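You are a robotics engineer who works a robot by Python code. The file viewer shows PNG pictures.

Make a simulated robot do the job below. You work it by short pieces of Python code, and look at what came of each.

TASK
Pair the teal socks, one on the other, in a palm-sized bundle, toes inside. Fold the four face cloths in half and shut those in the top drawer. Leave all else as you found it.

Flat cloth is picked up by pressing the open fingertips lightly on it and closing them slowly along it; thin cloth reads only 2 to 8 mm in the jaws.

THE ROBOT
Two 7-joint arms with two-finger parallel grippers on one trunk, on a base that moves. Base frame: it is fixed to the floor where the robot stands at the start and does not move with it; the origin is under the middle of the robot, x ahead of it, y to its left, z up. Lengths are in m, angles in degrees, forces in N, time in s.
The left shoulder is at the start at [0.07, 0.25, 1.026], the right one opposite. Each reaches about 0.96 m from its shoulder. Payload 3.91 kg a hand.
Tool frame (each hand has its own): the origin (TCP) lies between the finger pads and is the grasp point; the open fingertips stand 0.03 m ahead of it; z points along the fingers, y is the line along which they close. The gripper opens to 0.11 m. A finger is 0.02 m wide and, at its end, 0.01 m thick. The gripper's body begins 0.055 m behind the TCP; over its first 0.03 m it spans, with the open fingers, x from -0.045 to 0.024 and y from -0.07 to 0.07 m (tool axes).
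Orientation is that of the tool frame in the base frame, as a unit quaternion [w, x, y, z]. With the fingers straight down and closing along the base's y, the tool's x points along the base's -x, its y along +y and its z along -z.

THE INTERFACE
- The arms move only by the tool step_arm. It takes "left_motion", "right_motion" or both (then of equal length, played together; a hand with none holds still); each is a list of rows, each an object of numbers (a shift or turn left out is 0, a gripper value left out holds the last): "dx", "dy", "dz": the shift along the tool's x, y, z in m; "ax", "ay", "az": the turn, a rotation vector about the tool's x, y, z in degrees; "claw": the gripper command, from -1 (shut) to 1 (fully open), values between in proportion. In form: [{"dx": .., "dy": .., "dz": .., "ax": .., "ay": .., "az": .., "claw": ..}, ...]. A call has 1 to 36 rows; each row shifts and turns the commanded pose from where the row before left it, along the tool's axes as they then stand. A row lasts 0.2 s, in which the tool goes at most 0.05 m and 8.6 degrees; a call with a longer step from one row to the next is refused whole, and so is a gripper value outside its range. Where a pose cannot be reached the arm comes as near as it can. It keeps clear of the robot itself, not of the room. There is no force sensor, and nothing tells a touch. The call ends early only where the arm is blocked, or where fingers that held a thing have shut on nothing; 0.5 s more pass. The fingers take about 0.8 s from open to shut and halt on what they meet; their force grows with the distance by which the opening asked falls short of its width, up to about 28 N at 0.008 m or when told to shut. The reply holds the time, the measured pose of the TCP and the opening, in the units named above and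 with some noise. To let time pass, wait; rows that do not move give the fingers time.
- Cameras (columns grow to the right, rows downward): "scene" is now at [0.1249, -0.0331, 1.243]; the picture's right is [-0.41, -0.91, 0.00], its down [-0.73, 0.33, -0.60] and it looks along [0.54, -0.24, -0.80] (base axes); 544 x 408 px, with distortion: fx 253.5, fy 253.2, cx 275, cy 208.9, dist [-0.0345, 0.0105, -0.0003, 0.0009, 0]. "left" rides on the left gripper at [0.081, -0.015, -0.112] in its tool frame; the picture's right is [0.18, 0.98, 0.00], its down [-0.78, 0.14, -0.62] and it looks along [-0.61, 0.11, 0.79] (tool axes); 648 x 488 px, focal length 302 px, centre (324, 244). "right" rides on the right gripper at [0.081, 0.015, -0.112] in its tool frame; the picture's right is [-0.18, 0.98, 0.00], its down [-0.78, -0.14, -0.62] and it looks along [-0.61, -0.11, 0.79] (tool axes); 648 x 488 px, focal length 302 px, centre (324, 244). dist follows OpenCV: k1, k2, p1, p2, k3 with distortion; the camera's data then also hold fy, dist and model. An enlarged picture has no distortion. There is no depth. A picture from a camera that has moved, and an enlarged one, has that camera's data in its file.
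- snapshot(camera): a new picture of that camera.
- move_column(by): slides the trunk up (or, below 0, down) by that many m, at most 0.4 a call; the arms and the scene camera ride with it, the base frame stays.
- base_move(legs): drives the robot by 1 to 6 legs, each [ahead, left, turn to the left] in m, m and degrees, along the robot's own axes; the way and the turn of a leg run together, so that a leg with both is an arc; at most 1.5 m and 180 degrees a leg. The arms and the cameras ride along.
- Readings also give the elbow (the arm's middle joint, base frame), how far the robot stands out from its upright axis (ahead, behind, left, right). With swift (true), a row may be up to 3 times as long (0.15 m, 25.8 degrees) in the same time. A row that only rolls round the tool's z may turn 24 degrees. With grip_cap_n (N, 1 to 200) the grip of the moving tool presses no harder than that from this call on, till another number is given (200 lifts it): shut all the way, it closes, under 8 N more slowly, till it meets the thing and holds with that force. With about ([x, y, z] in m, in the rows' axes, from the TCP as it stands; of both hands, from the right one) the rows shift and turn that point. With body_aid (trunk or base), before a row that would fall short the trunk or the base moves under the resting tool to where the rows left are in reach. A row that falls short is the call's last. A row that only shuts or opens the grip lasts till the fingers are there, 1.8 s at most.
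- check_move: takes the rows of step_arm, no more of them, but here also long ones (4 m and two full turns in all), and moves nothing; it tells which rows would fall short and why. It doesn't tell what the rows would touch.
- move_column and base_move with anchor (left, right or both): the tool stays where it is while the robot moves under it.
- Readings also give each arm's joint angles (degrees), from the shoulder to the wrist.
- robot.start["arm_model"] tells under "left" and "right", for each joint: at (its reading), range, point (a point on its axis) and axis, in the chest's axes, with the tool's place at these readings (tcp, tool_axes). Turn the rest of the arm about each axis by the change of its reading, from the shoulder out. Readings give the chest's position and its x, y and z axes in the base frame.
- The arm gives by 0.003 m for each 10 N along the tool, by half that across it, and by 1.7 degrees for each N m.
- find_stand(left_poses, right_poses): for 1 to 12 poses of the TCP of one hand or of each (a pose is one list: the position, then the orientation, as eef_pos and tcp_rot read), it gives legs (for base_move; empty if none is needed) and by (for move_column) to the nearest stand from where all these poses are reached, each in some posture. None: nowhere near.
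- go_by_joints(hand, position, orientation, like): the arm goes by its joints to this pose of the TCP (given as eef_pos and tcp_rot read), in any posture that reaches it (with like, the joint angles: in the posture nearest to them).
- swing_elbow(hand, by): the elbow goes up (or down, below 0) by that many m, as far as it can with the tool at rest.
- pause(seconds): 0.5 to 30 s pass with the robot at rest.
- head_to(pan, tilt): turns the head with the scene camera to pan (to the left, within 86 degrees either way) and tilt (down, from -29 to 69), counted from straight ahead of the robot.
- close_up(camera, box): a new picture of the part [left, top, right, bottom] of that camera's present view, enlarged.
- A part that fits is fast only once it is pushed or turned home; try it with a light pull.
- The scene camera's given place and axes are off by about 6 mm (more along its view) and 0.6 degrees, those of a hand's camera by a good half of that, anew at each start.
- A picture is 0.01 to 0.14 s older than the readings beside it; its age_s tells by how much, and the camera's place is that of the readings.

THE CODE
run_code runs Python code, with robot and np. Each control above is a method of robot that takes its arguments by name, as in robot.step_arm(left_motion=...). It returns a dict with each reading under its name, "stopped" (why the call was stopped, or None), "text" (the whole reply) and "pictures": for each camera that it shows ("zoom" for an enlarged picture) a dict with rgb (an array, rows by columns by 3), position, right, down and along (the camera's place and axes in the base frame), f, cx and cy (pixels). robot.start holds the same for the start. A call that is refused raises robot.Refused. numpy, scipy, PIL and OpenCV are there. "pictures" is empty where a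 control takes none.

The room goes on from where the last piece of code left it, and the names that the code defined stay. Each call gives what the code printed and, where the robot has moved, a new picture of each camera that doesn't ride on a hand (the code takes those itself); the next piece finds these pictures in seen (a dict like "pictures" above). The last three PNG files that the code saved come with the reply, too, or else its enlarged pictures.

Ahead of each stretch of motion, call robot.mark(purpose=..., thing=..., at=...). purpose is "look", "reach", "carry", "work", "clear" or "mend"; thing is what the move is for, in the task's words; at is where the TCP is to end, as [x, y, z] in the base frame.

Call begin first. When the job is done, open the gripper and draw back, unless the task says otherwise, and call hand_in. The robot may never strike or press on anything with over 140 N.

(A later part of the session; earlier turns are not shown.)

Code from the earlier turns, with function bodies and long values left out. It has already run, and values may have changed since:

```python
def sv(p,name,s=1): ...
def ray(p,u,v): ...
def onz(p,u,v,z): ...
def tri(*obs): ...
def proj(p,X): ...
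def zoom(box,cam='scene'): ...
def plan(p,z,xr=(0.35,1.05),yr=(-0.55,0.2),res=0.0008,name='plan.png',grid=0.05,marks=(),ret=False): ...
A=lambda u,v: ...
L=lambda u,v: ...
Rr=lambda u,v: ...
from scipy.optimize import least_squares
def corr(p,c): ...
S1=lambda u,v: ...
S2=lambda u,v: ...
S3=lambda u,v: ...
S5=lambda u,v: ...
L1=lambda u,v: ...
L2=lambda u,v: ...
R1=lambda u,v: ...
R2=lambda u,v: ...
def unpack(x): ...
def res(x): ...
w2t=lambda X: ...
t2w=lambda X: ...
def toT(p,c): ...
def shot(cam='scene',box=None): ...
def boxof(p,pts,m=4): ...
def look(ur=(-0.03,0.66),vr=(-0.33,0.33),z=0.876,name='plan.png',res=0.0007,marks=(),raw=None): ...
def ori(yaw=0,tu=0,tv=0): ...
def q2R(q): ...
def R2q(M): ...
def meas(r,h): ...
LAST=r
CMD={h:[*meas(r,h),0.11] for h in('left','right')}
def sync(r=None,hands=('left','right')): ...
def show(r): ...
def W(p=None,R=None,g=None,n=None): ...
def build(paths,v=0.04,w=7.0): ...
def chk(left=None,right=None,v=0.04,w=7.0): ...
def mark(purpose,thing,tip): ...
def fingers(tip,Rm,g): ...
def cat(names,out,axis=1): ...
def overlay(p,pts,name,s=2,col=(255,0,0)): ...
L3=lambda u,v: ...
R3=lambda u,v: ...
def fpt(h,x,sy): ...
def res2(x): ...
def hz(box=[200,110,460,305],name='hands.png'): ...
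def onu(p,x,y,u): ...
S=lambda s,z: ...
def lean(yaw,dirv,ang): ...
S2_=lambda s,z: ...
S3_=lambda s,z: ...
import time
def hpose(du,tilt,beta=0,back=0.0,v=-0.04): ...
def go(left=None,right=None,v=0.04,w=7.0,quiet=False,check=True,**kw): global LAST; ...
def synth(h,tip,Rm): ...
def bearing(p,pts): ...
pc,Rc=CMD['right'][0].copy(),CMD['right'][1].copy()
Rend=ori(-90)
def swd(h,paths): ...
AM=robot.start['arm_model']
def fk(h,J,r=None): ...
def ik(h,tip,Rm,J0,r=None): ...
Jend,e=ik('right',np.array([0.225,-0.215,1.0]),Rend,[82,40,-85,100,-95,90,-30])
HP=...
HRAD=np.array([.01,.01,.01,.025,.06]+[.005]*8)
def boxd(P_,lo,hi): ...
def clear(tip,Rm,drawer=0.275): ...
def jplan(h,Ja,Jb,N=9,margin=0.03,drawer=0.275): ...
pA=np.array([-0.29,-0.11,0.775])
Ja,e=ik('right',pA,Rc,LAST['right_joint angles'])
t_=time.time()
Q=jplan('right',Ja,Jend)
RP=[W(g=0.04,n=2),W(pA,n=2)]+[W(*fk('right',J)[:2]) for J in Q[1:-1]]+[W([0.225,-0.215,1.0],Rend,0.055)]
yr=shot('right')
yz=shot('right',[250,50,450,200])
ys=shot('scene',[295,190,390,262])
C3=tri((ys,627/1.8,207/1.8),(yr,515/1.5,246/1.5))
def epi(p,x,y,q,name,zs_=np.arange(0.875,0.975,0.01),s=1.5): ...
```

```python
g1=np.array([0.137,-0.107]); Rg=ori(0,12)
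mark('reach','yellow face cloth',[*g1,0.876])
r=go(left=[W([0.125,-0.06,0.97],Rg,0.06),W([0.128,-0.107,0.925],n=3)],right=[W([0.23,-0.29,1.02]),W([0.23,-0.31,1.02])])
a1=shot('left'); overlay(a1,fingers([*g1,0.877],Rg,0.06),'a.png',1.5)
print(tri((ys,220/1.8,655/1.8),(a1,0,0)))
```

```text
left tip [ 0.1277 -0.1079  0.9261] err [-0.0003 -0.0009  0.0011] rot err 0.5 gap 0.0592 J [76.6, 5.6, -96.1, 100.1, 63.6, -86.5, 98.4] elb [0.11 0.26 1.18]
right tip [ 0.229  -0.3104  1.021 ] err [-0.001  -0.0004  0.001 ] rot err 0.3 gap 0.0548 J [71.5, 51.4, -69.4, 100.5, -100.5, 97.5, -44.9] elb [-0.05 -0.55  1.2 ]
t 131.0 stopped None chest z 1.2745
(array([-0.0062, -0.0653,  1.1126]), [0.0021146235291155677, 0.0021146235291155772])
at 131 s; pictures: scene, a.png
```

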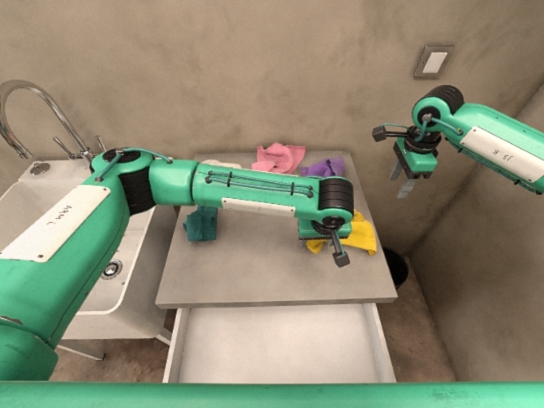

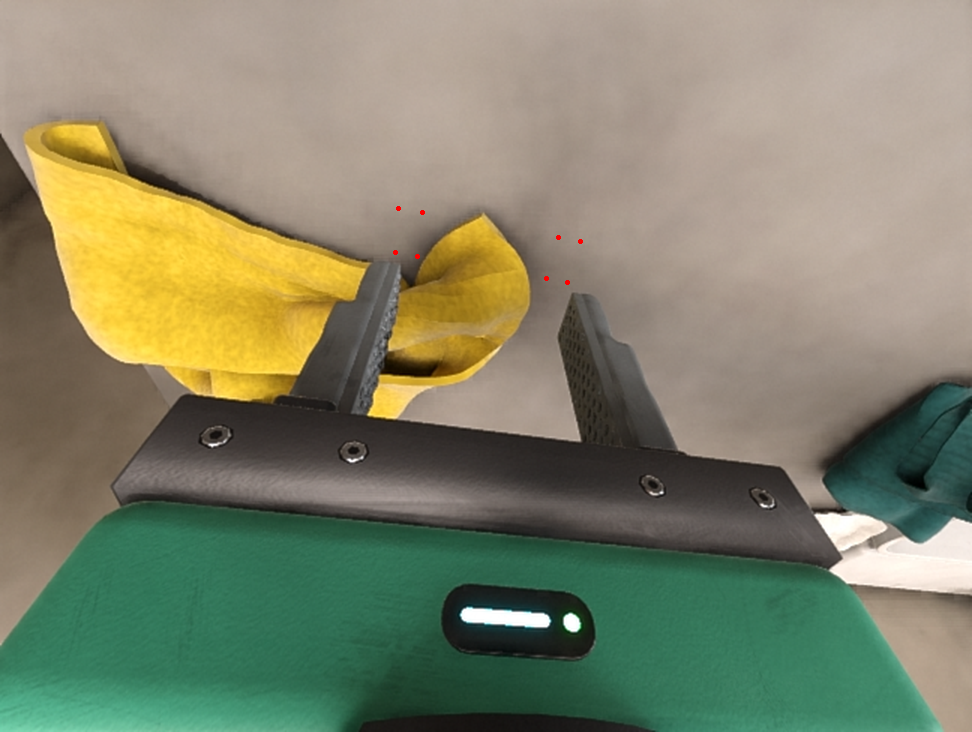

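```python
g1=np.array([0.139,-0.107])
r=go(left=[W([*g1,0.885],n=3),W([*g1,0.8765],n=1),W(g=0.012,n=5),W(g=0.0,n=2),W(n=1)])
a1=shot('left',[200,110,460,305]); sv(a1,'a.png')
if r['left_finger_gap']>0.002:
    mark('work','yellow face cloth',[0.13,0.0,0.97])
    r=go(left=[W([0.133,-0.095,0.915],ori(-12,8),n=3),W([0.125,0.0,0.97],ori(-70),n=6)])
    a2=shot('left',[200,110,460,305]); sv(a2,'b.png'); cat(['a.png','b.png'],'ab.png')
    ys=shot('scene',[260,170,400,275]); sv(ys,'ys.png',1.8)
    yr=shot('right'); sv(yr,'yr.png',1.5)
```

```text
left tip [ 0.1379 -0.1079  0.8776] err [-0.0011 -0.0009  0.0011] rot err 0.2 gap 0.0058 J [72.8, 5.1, -98.7, 95.6, 59.6, -83.0, 96.5] elb [0.1  0.26 1.15]
right tip [ 0.229  -0.3105  1.021 ] err [-0.001  -0.0005  0.001 ] rot err 0.3 gap 0.0548 J [71.5, 51.4, -69.4, 100.5, -100.5, 97.5, -44.9] elb [-0.05 -0.55  1.2 ]
t 139.5 stopped None chest z 1.2745
left tip [0.1245 0.0001 0.9707] err [-0.0005  0.0001  0.0007] rot err 0.4 gap 0.0058 J [84.3, 21.0, -96.1, 108.4, 82.5, -83.8, 19.5] elb [0.1  0.37 1.23]
right tip [ 0.229  -0.3102  1.0211] err [-0.001  -0.0002  0.0011] rot err 0.3 gap 0.0548 J [71.5, 51.5, -69.4, 100.5, -100.5, 97.5, -45.0] elb [-0.05 -0.55  1.2 ]
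t 142.4 stopped None chest z 1.2741
at 143 s; pictures: scene, ab.png, ys.png, yr.png
```

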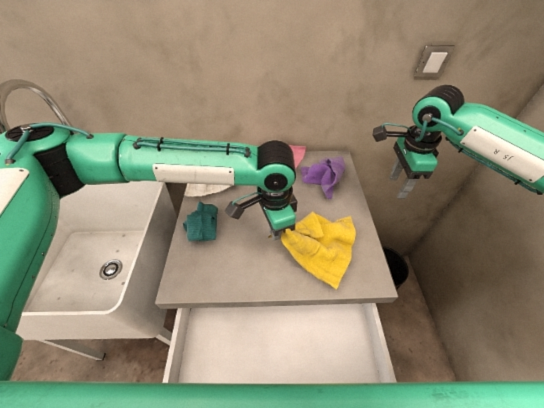

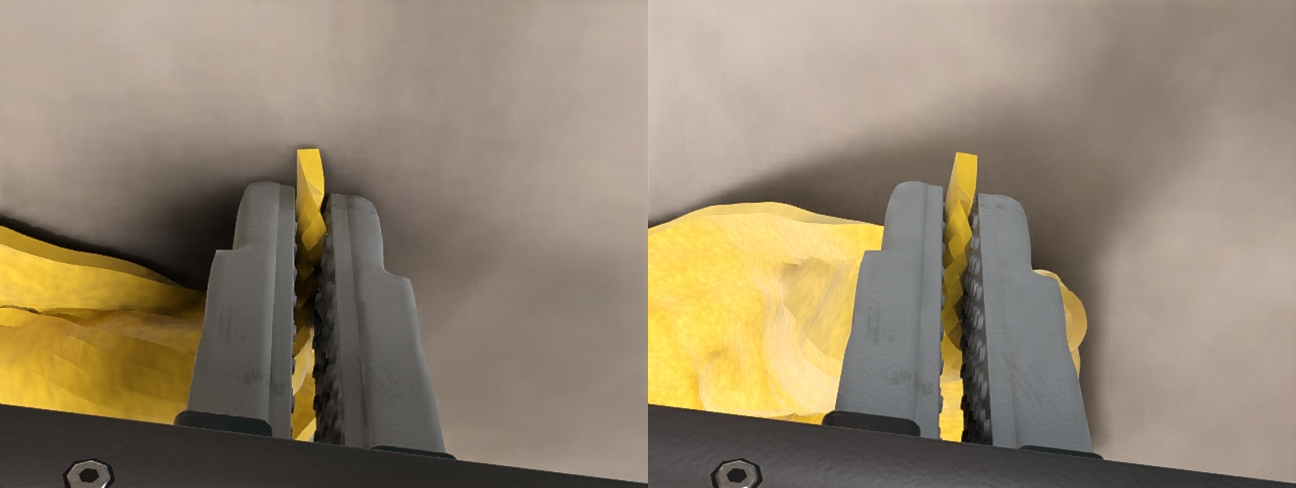

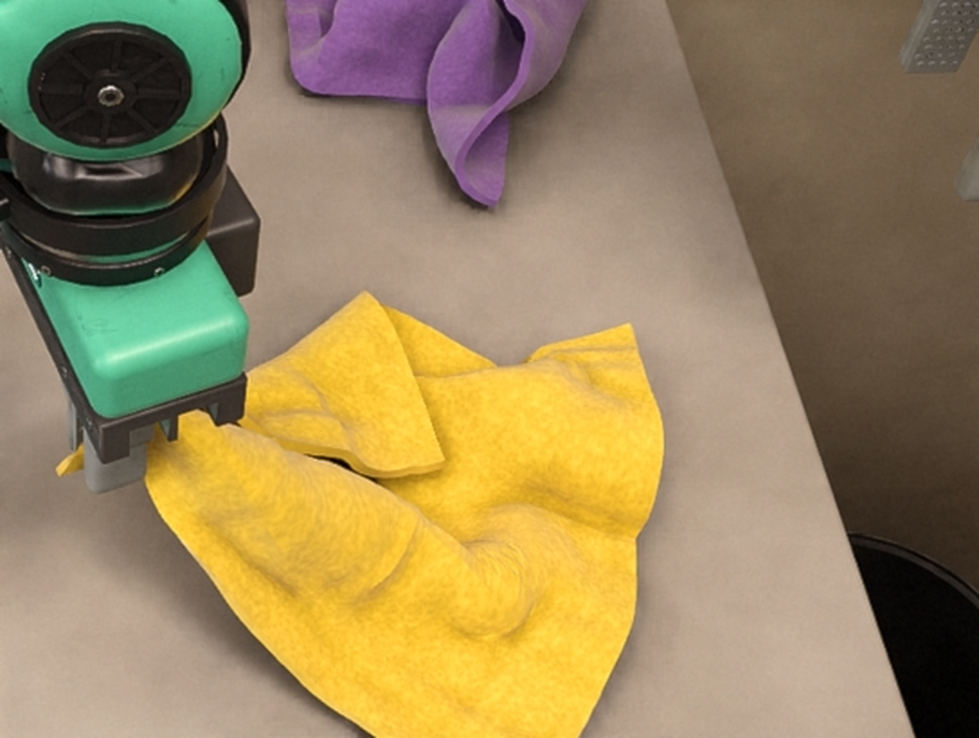

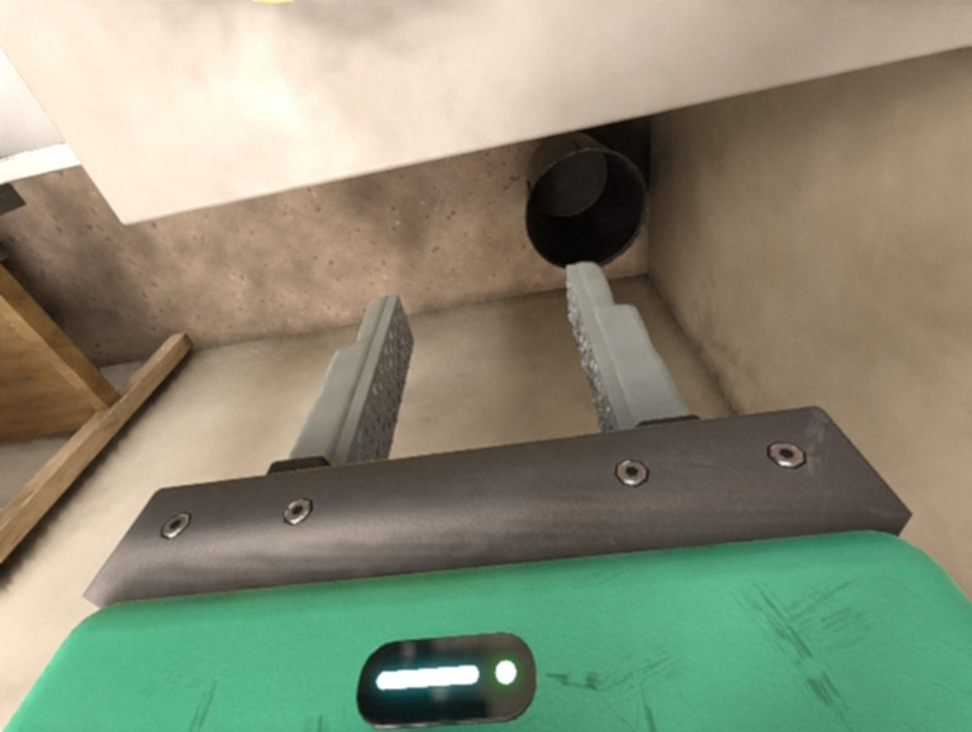

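```python
q1=look((-0.03,0.33),(-0.31,0.05),z=0.878,res=0.0004)
```

```text
at 143 s; pictures: plan.png
```

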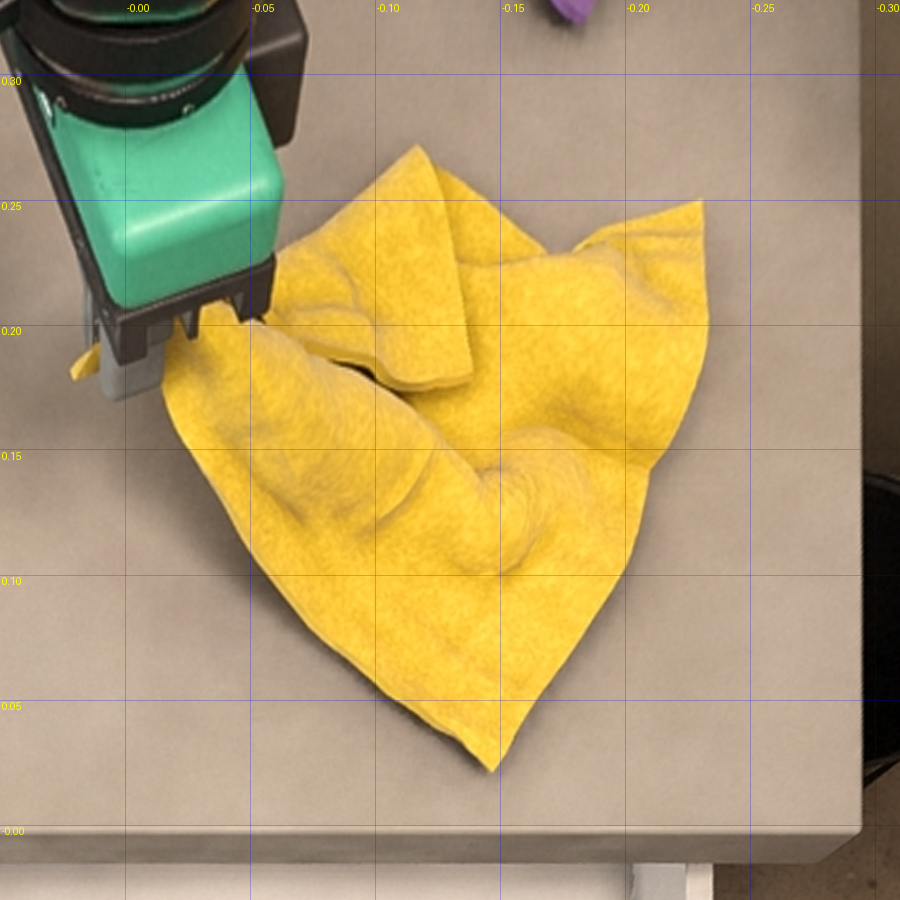

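```python
g2=np.array([0.039,-0.1455]); Rg=ori(-175)
mark('reach','yellow face cloth',[*g2,0.875])
r=go(left=[W(R=ori(-85,0,-20))],right=[W([0.055,-0.17,0.965],ori(-160),0.06),W([*g2,0.915],Rg,n=3)])
b=shot('right'); overlay(b,fingers([*g2,0.876],Rg,0.06),'r.png',1.5)
```

```text
left tip [ 0.1238 -0.0001  0.9713] err [-0.0012 -0.0001  0.0013] rot err 0.4 gap 0.0058 J [79.0, 32.2, -92.3, 114.5, 80.3, -66.6, -0.9] elb [0.07 0.44 1.21]
right tip [ 0.0382 -0.1452  0.9159] err [-0.0008  0.0003  0.0009] rot err 0.4 gap 0.0578 J [53.1, 41.4, -74.4, 128.6, -117.7, 98.8, 75.0] elb [-0.05 -0.5   1.09]
t 145.8 stopped None chest z 1.2741
at 146 s; pictures: scene, r.png
```

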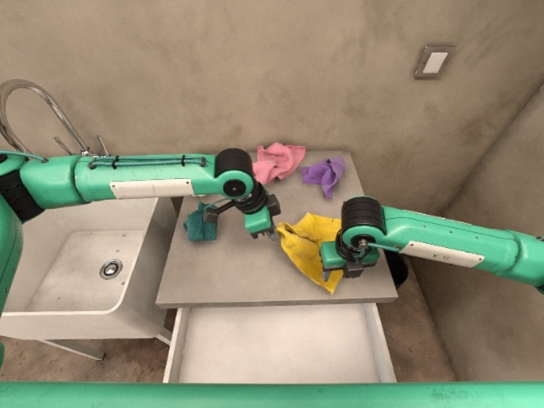

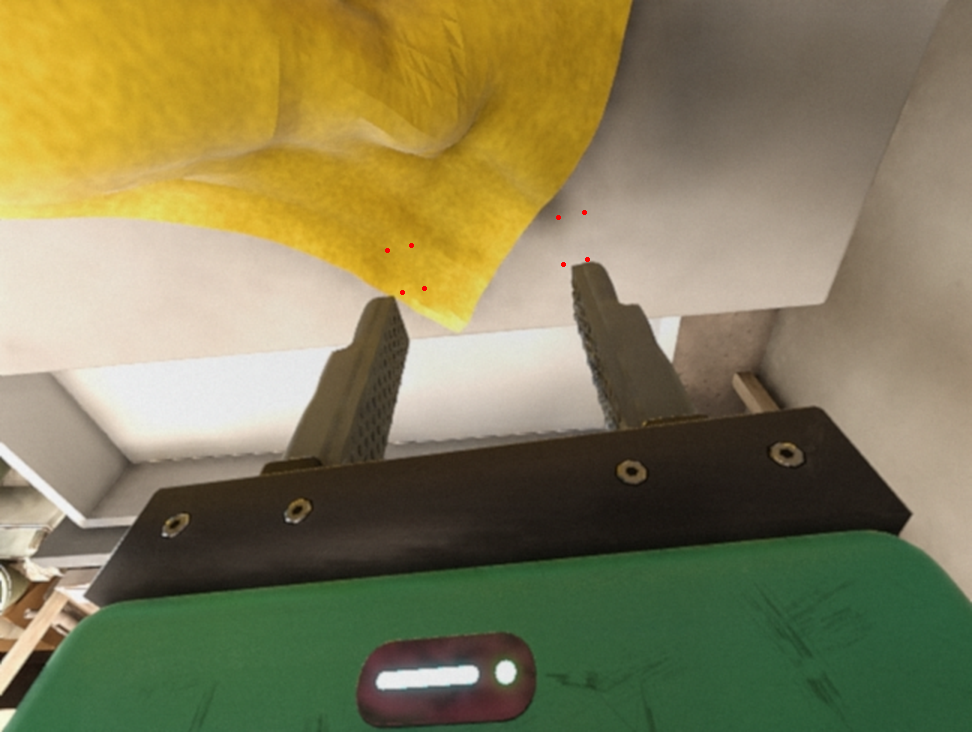

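```python
ys=shot('scene',[290,250,370,310]); sv(ys,'ys.png',1.2)
plan(b,0.878,(-0.02,0.12),(-0.21,-0.07),0.00025,'plan.png',grid=0.02,marks=fingers([*g2,0.876],Rg,0.06)); cat(['ys.png','plan.png'],'ab.png')
```

```text
at 146 s; pictures: ab.png
```

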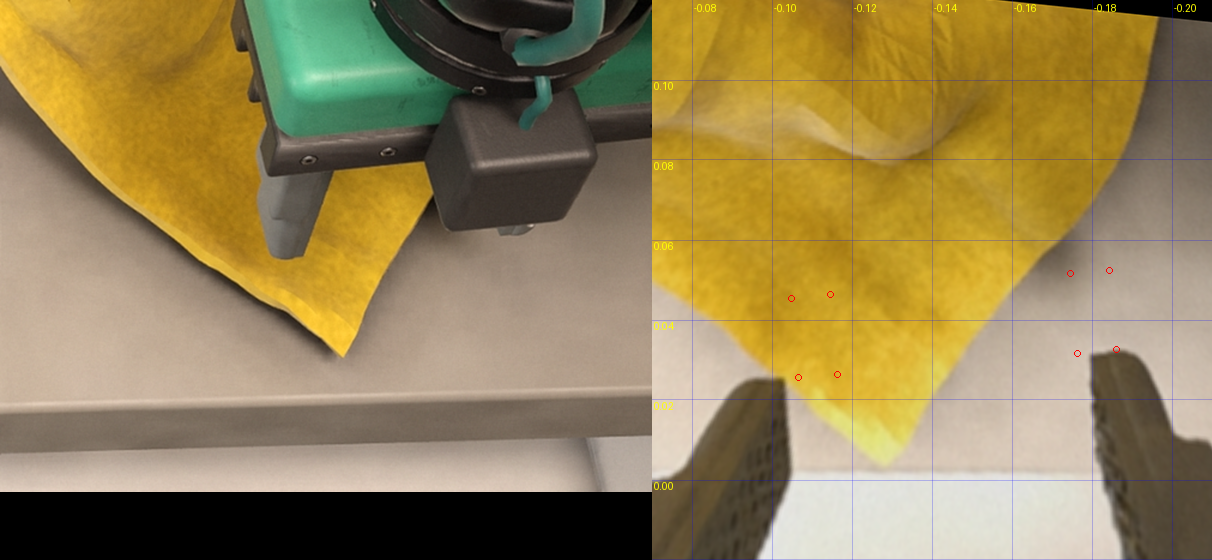

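```python
print(tri((ys,344/1.2,355/1.2),(b,461/1.5,330/1.5)))
g2=np.array([0.025,-0.127]); Rg=ori(-173)
r=go(right=[W([*g2,0.89],Rg,0.066,n=3),W([*g2,0.874],n=2),W(g=0.012,n=6),W(g=0.0,n=2),W(n=1)])
b=shot('right',[200,110,460,305]); sv(b,'r.png',1.2)
```

```text
(array([ 0.0087, -0.1318,  0.8853]), [0.0013269736339023904, 0.0013269736339022976])
left tip [ 0.1238 -0.      0.9713] err [-0.0012 -0.      0.0013] rot err 0.4 gap 0.0058 J [79.0, 32.2, -92.3, 114.5, 80.3, -66.6, -0.9] elb [0.07 0.44 1.21]
right tip [ 0.0245 -0.1267  0.8749] err [-0.0005  0.0003  0.0009] rot err 0.3 gap 0.0038 J [49.6, 39.0, -78.2, 126.8, -123.9, 96.1, 74.3] elb [-0.05 -0.49  1.07]
t 150.7 stopped None chest z 1.2741
at 151 s; pictures: scene, r.png
```

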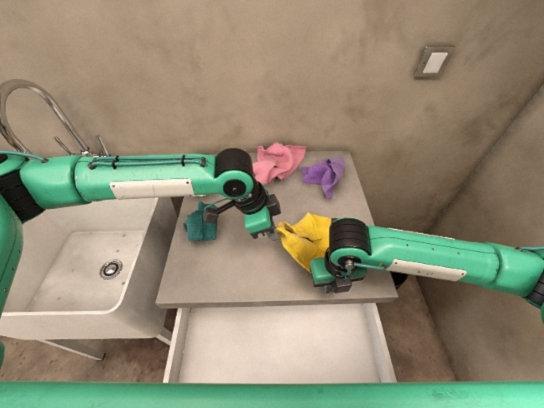

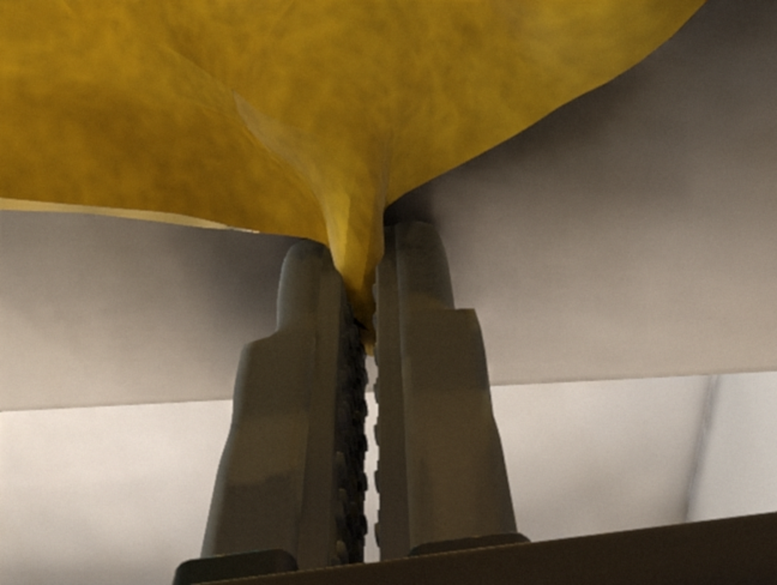

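```python
mark('work','yellow face cloth',[0.06,0.06,1.135])
r=go(left=[W([0.115,0.015,1.0],ori(-86,0,-16),n=3),W([0.085,0.05,1.09],ori(-90,0,-8)),W([0.06,0.06,1.14],ori(-90,0,-5),n=3)],
     right=[W([0.035,-0.135,0.93],ori(-160)),W([0.06,-0.155,1.07],ori(-115)),W([0.06,-0.156,1.14],ori(-92,0,5))])
ys=shot('scene',[200,130,400,310]); sv(ys,'ys.png',1.8)
_=hz([0,0,648,488])
```

```text
left tip [0.0602 0.0604 1.1408] err [0.0002 0.0004 0.0008] rot err 0.6 gap 0.0058 J [98.7, 33.8, -84.0, 125.4, 101.8, -89.1, 4.2] elb [0.06 0.45 1.33]
right tip [ 0.0594 -0.1553  1.1406] err [-0.0006  0.0007  0.0006] rot err 0.2 gap 0.0034 J [83.9, 44.7, -67.2, 129.3, -81.3, 102.2, -4.4] elb [-0.01 -0.52  1.25]
t 154.1 stopped None chest z 1.2742
at 156 s; pictures: scene, ys.png, hands.png
```

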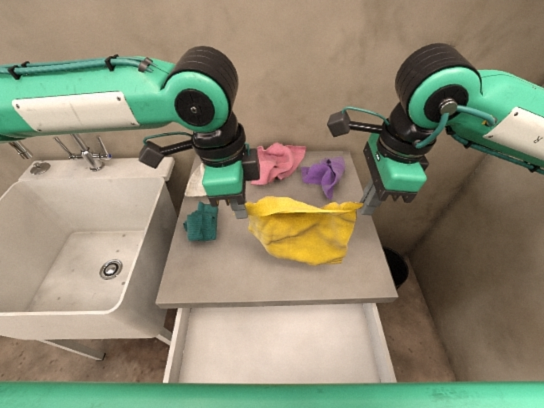

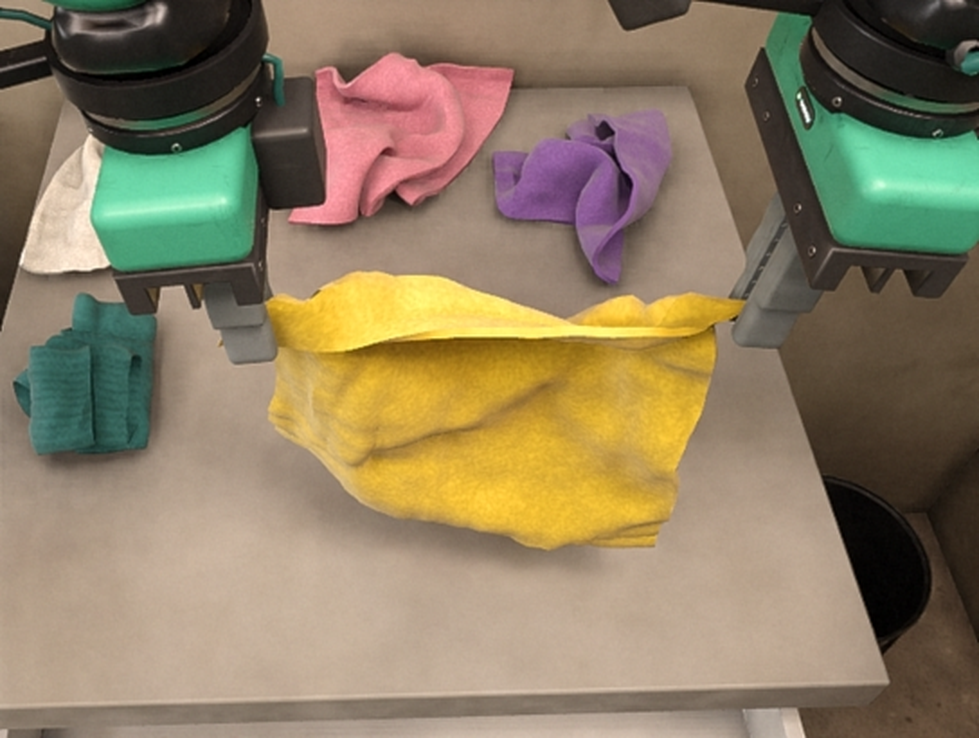

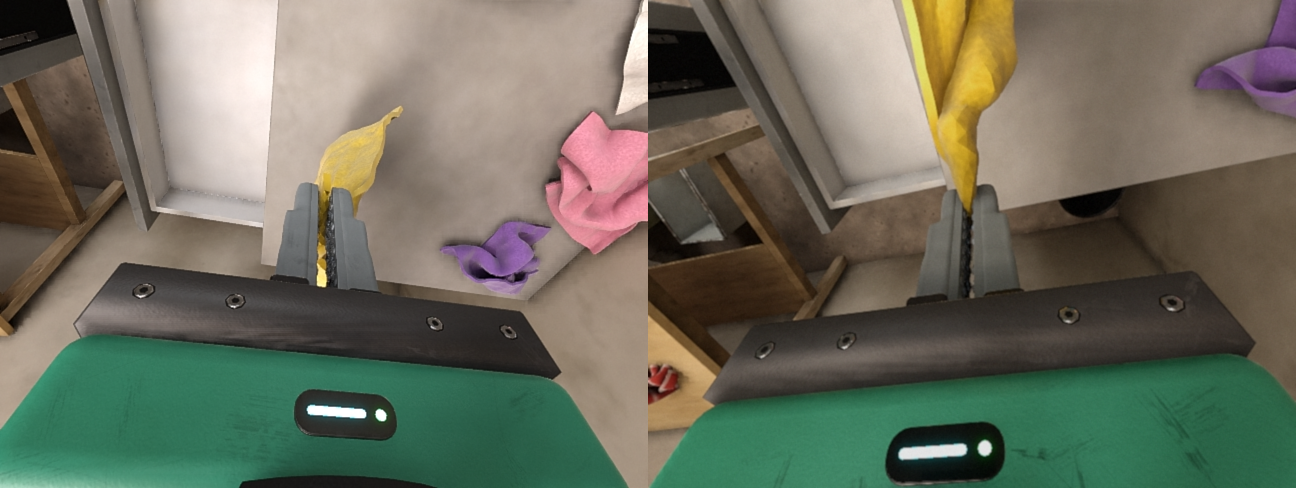

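```python
a1,b1=_
print('BL',tri((ys,270/1.8,418/1.8),(a1,401,107)))
for x,y in[(655,546),(545,548),(400,515),(330,465)]: print(onu(ys,x/1.8,y/1.8,0.07),onu(ys,x/1.8,y/1.8,0.09))
az=shot('left',[280,80,440,220]); sv(az,'az.png',1.3)
```

```text
BL (array([0.1269, 0.071 , 0.9869]), [0.001833580580077768, 0.0018335805800777007])
[ 0.07   -0.1593  0.9193] [ 0.09   -0.1708  0.8796]
[ 0.07   -0.0918  0.9204] [ 0.09   -0.0986  0.8808]
[ 0.07   -0.0033  0.966 ] [ 0.09   -0.004   0.9296]
[0.07   0.034  1.0222] [0.09   0.0359 0.9897]
at 157 s; pictures: az.png
```

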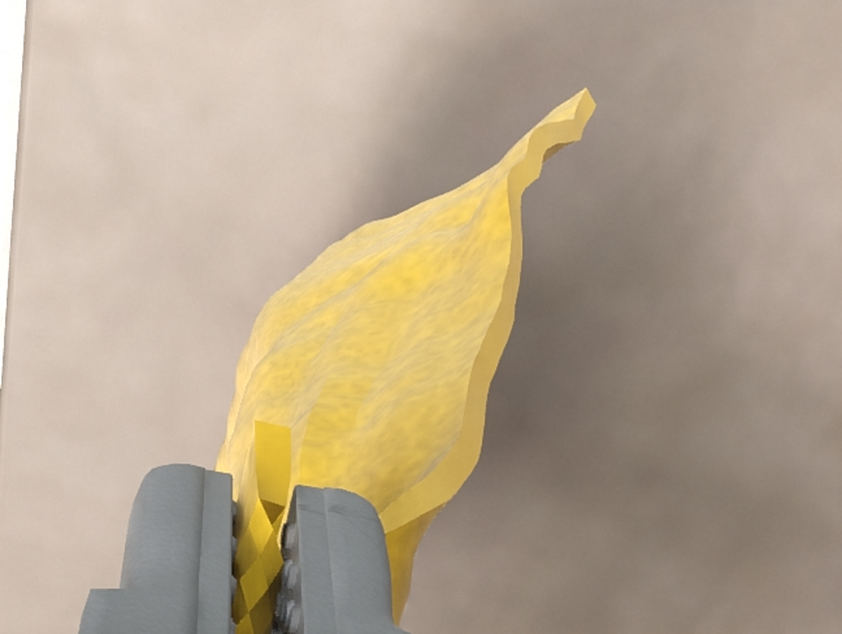

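```python
def both(seq,vl=0.06,vr=-0.156,out=4):
    """seq: (u,z,tilt_u[,n]) for both hands, pads square to u"""
    Lp=[W([s[0],vl,s[1]],ori(-90,s[2],-out),n=s[3] if len(s)>3 else None) for s in seq]
    Rp=[W([s[0],vr,s[1]],ori(-90,s[2],out)) for s in seq]
    return Lp,Rp
r=go(*both([(0.2,1.15,0,5),(0.265,1.14,0,4),(0.25,1.09,5,3),(0.17,1.01,15,4),(0.07,0.97,20,4),(0.0,0.96,15,3)]))
ys=shot('scene',[200,170,380,305]); sv(ys,'ys.png',1.8)
_=hz([0,0,648,488])
```

```text
Traceback (most recent call last):
  File "code72", line 7, in <module>
    r=go(*both([(0.2,1.15,0,5),(0.265,1.14,0,4),(0.25,1.09,5,3),(0.17,1.01,15,4),(0.07,0.97,20,4),(0.0,0.96,15,3)]))
  File "code54", line 11, in go
    if 'every row is in reach' not in x: raise RuntimeError('not moved (rows %d..): '%i+x)
                                         ^^^^^^^^^^^^^^^^^^^^^^^^^^^^^^^^^^^^^^^^^^^^^^^^^
RuntimeError: not moved (rows 0..): right hand would fall short: row 23 (row 23: joint 4 at its end (1 is at the shoulder); short by 0.015 m and 1.0 degrees; the last pose is in reach with the trunk moved by 0.05 m; with body_aid the robot looks for a place from which the rows are in reach)
at 157 s; pictures: scene
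```

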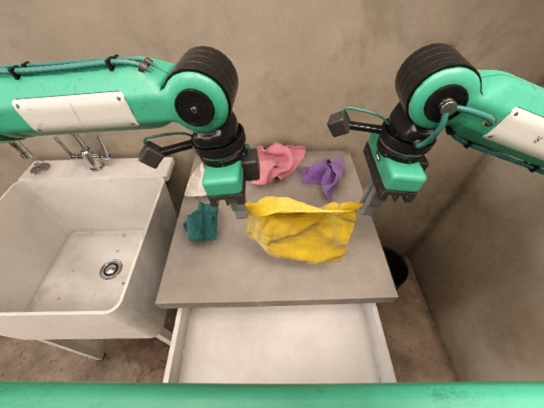

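```python
r=go(*both([(0.2,1.15,0,5),(0.265,1.14,0,4),(0.25,1.09,5,3),(0.17,1.01,12,4),(0.07,0.97,8,4),(0.0,0.96,0,3)]))
ys=shot('scene',[200,170,380,305]); sv(ys,'ys.png',1.8)
_=hz([0,0,648,488])
```

```text
left tip [-0.0008  0.0589  0.9616] err [-0.0008 -0.0011  0.0016] rot err 0.5 gap 0.0056 J [81.5, 31.4, -99.3, 133.1, 74.5, -81.1, 14.8] elb [0.07 0.44 1.22]
right tip [ 0.0001 -0.1553  0.9609] err [0.0001 0.0007 0.0009] rot err 0.4 gap 0.0034 J [65.8, 48.3, -83.1, 138.1, -109.5, 90.1, -3.5] elb [-0.05 -0.54  1.16]
t 162.5 stopped None chest z 1.2738
at 163 s; pictures: scene, ys.png, hands.png
```

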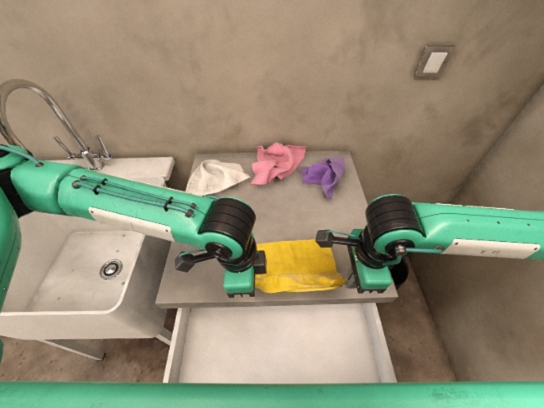

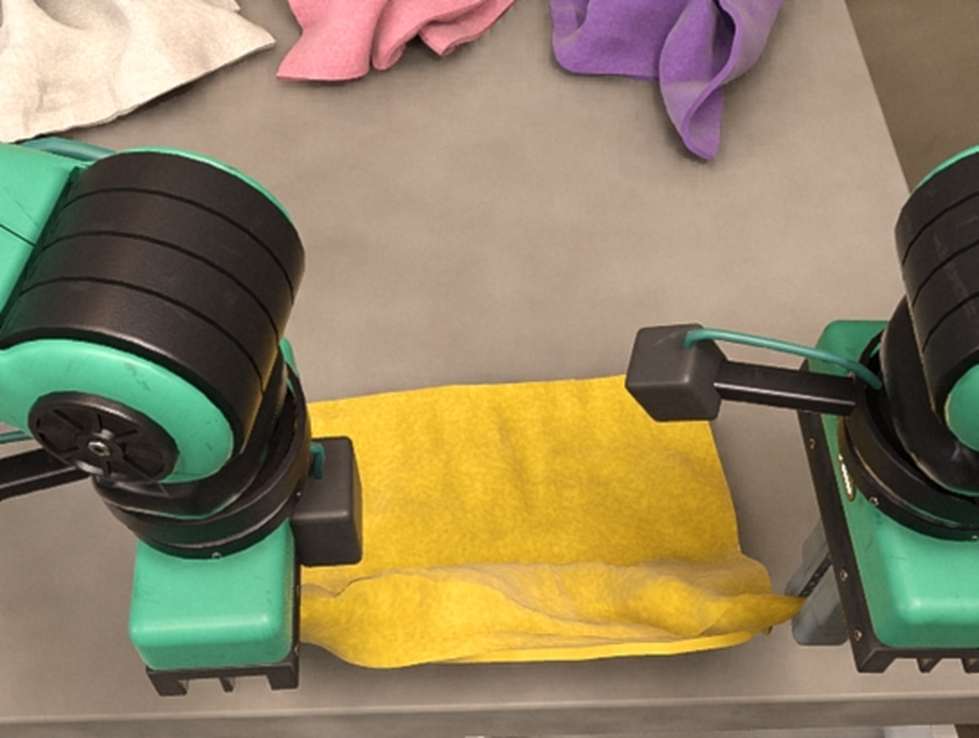

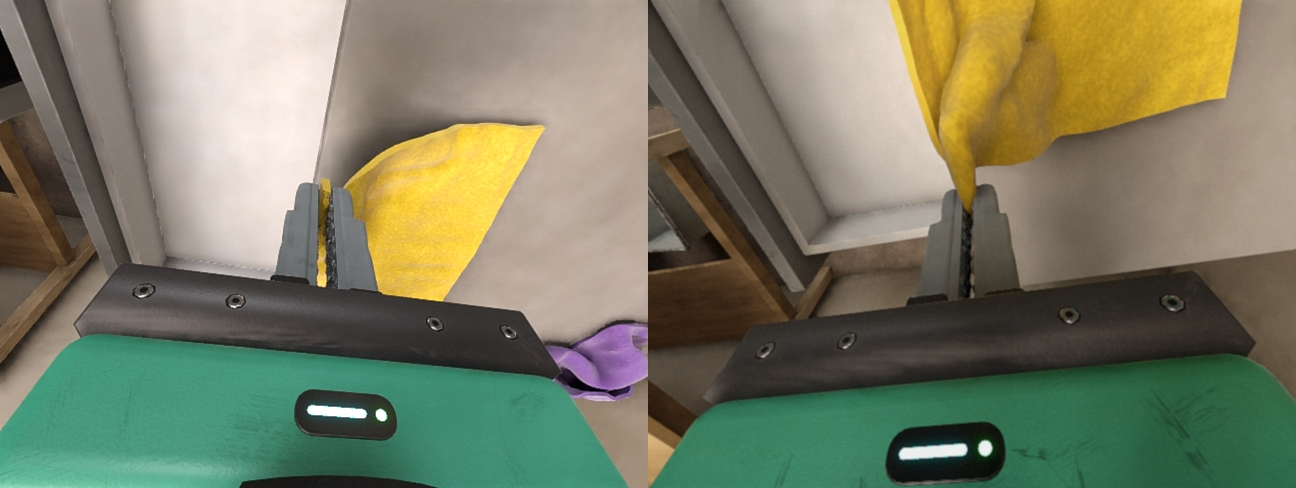

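```python
a1,b1=_
for z in(0.878,0.888): print(z,'BL',onz(a1,545,125,z),'BR',onz(b1,577,98,z),'edge',onz(a1,445,300,z),onz(b1,594,0,z))
print([onz(ys,x/1.8,y/1.8,0.878) for x,y in[(310,402),(450,386),(625,377),(710,425),(738,545)]])
```

```text
0.878 BL [0.1519 0.0987 0.878 ] BR [ 0.174  -0.1495  0.878 ] edge [ 0.1733 -0.1036  0.878 ] [ 0.1694 -0.0963  0.878 ]
0.888 BL [0.1443 0.101  0.888 ] BR [ 0.1669 -0.1467  0.888 ] edge [ 0.1647 -0.092   0.888 ] [ 0.1624 -0.0958  0.888 ]
[array([0.1586, 0.0538, 0.878 ]), array([ 0.1662, -0.0196,  0.878 ]), array([ 0.1691, -0.1121,  0.878 ]), array([ 0.1388, -0.1521,  0.878 ]), array([ 0.0722, -0.1547,  0.878 ])]
at 163 s; pictures: none, as the robot has not moved
```

```python
def foldpath(TL,TR,sgn=1,tilt=40,rad=0.105,zend=0.89,out=4,dyaw=0):
    """arc from the present hand places to the targets TL,TR (u,v); sgn=+1: folding away from me"""
    P_={}
    for h,T_,o in(('left',TL,-out),('right',TR,out)):
        p=CMD[h][0]; T_=np.array(T_); wp=[]
        for du,z,t,f,n in[(-rad*1.0,0.878+rad*1.02,0,0.4,3),(-rad*0.45,0.878+rad*0.88,0.4,0.8,3),(-rad*0.1,0.878+rad*0.42,0.85,1,3),(0,zend,1,1,3)]:
            wp.append(W([T_[0]+sgn*du,p[1]+(T_[1]-p[1])*f,z],ori(-90+dyaw*f,-sgn*tilt*t,o),n=n))
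        P_[h]=wp
    return P_['left'],P_['right']
mark('work','yellow face cloth',[0.142,0.085,0.89])
r=go(*foldpath((0.143,0.085),(0.162,-0.137),dyaw=4))
ys=shot('scene',[200,200,370,328]); sv(ys,'ys.png',1.8)
_=hz([150,70,510,340])
```

```text
left tip [0.1415 0.0842 0.8911] err [-0.0015 -0.0008  0.0011] rot err 0.6 gap 0.0056 J [72.3, 24.8, -94.7, 79.1, 112.0, -94.1, -30.9] elb [0.07 0.39 1.16]
right tip [ 0.1614 -0.136   0.8908] err [-0.0006  0.001   0.0008] rot err 0.4 gap 0.0032 J [66.2, 25.5, -83.1, 74.8, -77.8, 104.5, -44.2] elb [ 0.04 -0.41  1.13]
t 165.5 stopped None chest z 1.2742
at 166 s; pictures: scene, ys.png, hands.png
```

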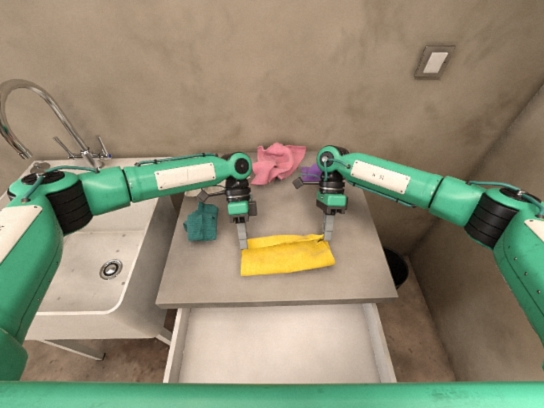

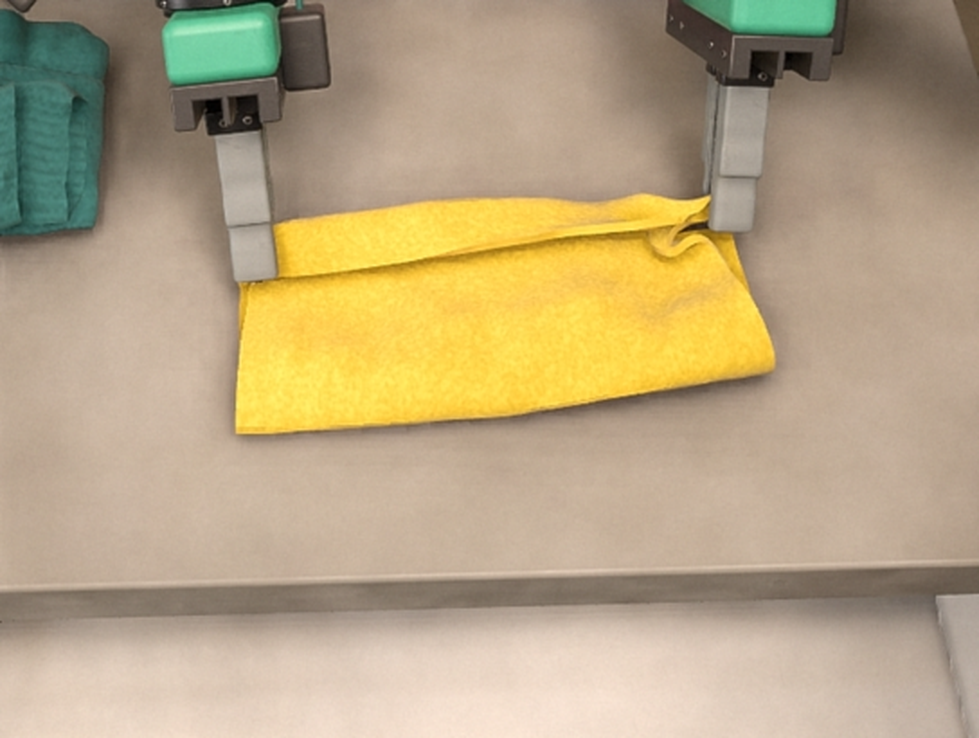

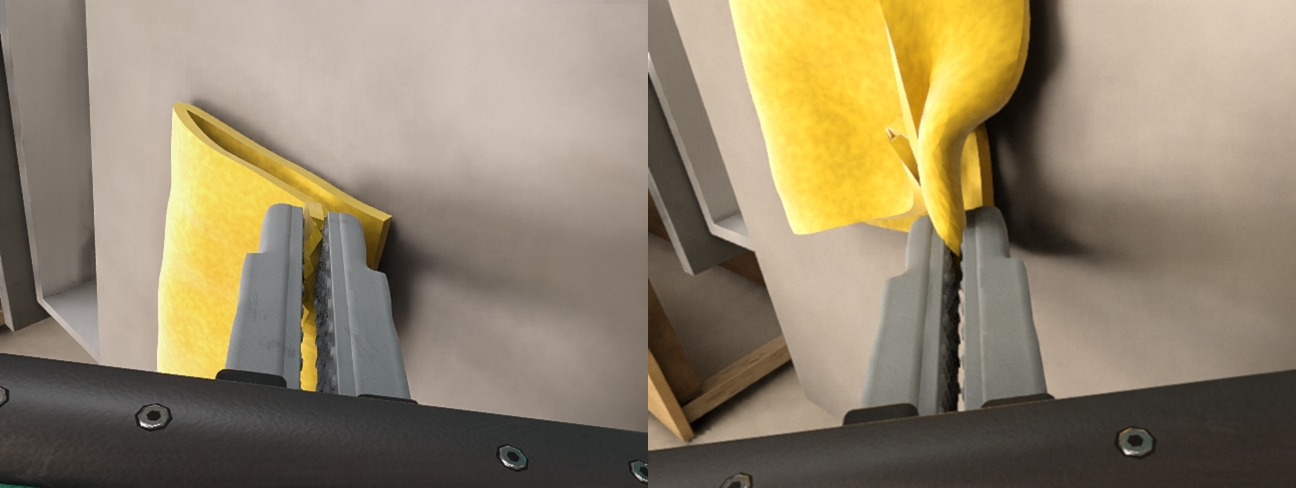

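```python
mark('mend','yellow face cloth',[0.245,0.07,0.96])
r=go(*both([(0.13,0.97,-20,4),(0.09,1.08,-5,4),(0.03,1.135,0,4),(0.035,1.115,0,3),(0.11,1.03,0,4),(0.19,0.98,0,3),(0.245,0.962,0,3)],vl=0.073,vr=-0.148))
ys=shot('scene',[200,190,370,318]); sv(ys,'ys.png',1.8)
_=hz([0,0,648,488])
```

```text
left tip [0.2444 0.0729 0.9623] err [-0.0006 -0.0001  0.0003] rot err 0.4 gap 0.0056 J [84.0, 28.8, -95.0, 94.0, 85.7, -78.7, -22.6] elb [0.08 0.42 1.24]
right tip [ 0.2444 -0.1474  0.9638] err [-0.0006  0.0006  0.0018] rot err 0.1 gap 0.0031 J [73.9, 34.7, -80.8, 95.5, -101.2, 87.6, -31.9] elb [ 0.03 -0.47  1.18]
t 171.1 stopped None chest z 1.2744
at 171 s; pictures: scene, ys.png, hands.png
```

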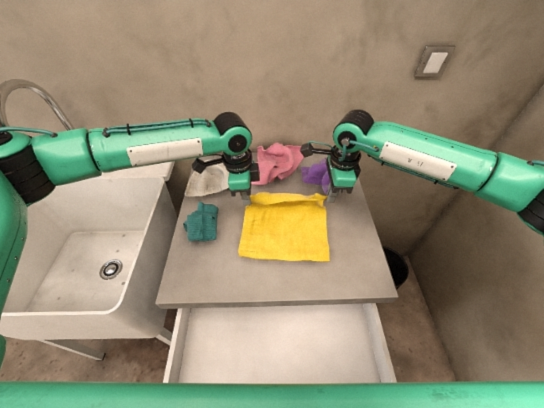

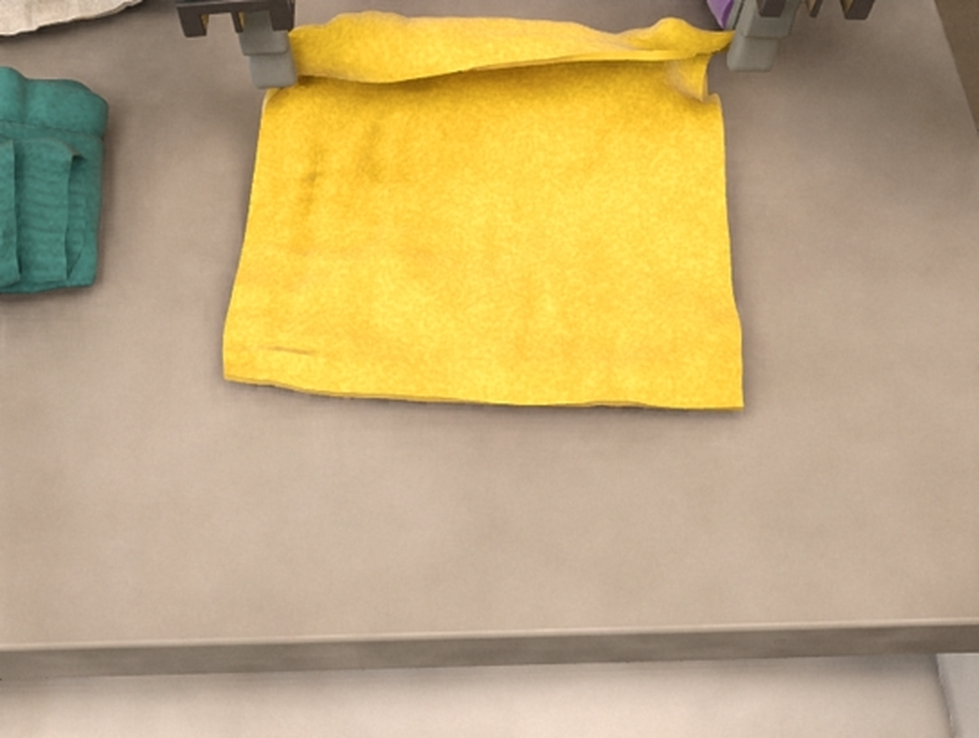

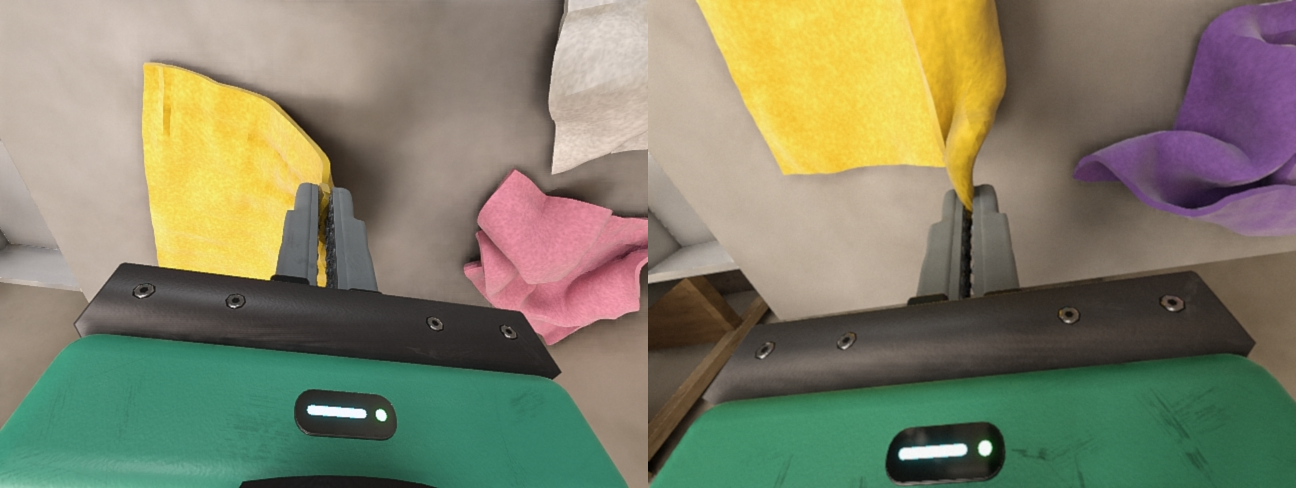

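```python
a1,b1=_
BL=tri((ys,224/1.8,375/1.8),(a1,145,62)); BR=tri((ys,743/1.8,406/1.8),(b1,135,174)); print(BL,BR)
BL=onz(ys,224/1.8,377/1.8,0.882); BR=onz(ys,743/1.8,406/1.8,0.88); print(BL,BR,onz(a1,145,62,0.882),onz(b1,135,174,0.88))
def foldto(BL,BR,inset=0.011,sep=0.224,zend=0.887,yawL=-55,yawR=-125,tilt=10,rad=0.115):
    """fold toward me: held corners onto the lower corners BL,BR"""
    BL=np.array(BL[:2]);BR=np.array(BR[:2]); e=(BL-BR)/np.linalg.norm(BL-BR); nrm=np.array([e[1],-e[0]]); c=(BL+BR)/2+nrm*inset
    dy=-np.degrees(np.arctan2(e[0],e[1])); P_={}
    for h,T_,yw,o in(('left',c+e*sep/2,yawL,-4),('right',c-e*sep/2,yawR,4)):
        p=CMD[h][0]; wp=[]
        for du,z,f,n in[(rad*0.85,0.878+rad*0.8,0.25,3),(rad*0.4,0.878+rad*0.58,0.6,3),(rad*0.07,0.878+rad*0.26,0.9,3),(0,zend,1,2)]:
            q=T_+nrm*du; q[1]=p[1]+(q[1]-p[1])*min(1,f*1.5)
            wp.append(W([*q,z],ori(-90+(yw+90+dy)*f,tilt*f,o*(1-f)),n=n))
        P_[h]=wp
    return P_['left'],P_['right']
LP,RP=foldto(BL,BR); print(LP[-1]['p'],RP[-1]['p'])
mark('work','yellow face cloth',LP[-1]['p'])
r=go(LP,RP)
ys=shot('scene',[200,190,370,318]); sv(ys,'ys.png',1.8)
_=hz([150,70,510,340])
```

```text
(array([0.1233, 0.1015, 0.8805]), [0.001446936137795162, 0.0014469361377951527]) (array([ 0.0973, -0.1377,  0.884 ]), [0.0021810723599501596, 0.0021810723599502094])
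[0.1207 0.1025 0.882 ] [ 0.0997 -0.1409  0.88  ] [0.1245 0.1006 0.882 ] [ 0.0948 -0.1365  0.88  ]
[0.1308 0.0914 0.887 ] [ 0.1115 -0.1317  0.887 ]
left tip [0.1295 0.0902 0.8877] err [-0.0013 -0.0012  0.0007] rot err 0.5 gap 0.0058 J [76.4, 33.8, -102.1, 116.9, 60.4, -77.5, 30.3] elb [0.06 0.45 1.19]
right tip [ 0.1117 -0.1304  0.8886] err [0.0002 0.0014 0.0016] rot err 0.5 gap 0.003 J [61.6, 39.3, -86.1, 120.7, -126.5, 86.8, 29.9] elb [-0.02 -0.49  1.12]
t 173.7 stopped None chest z 1.2747
at 174 s; pictures: scene, ys.png, hands.png
```

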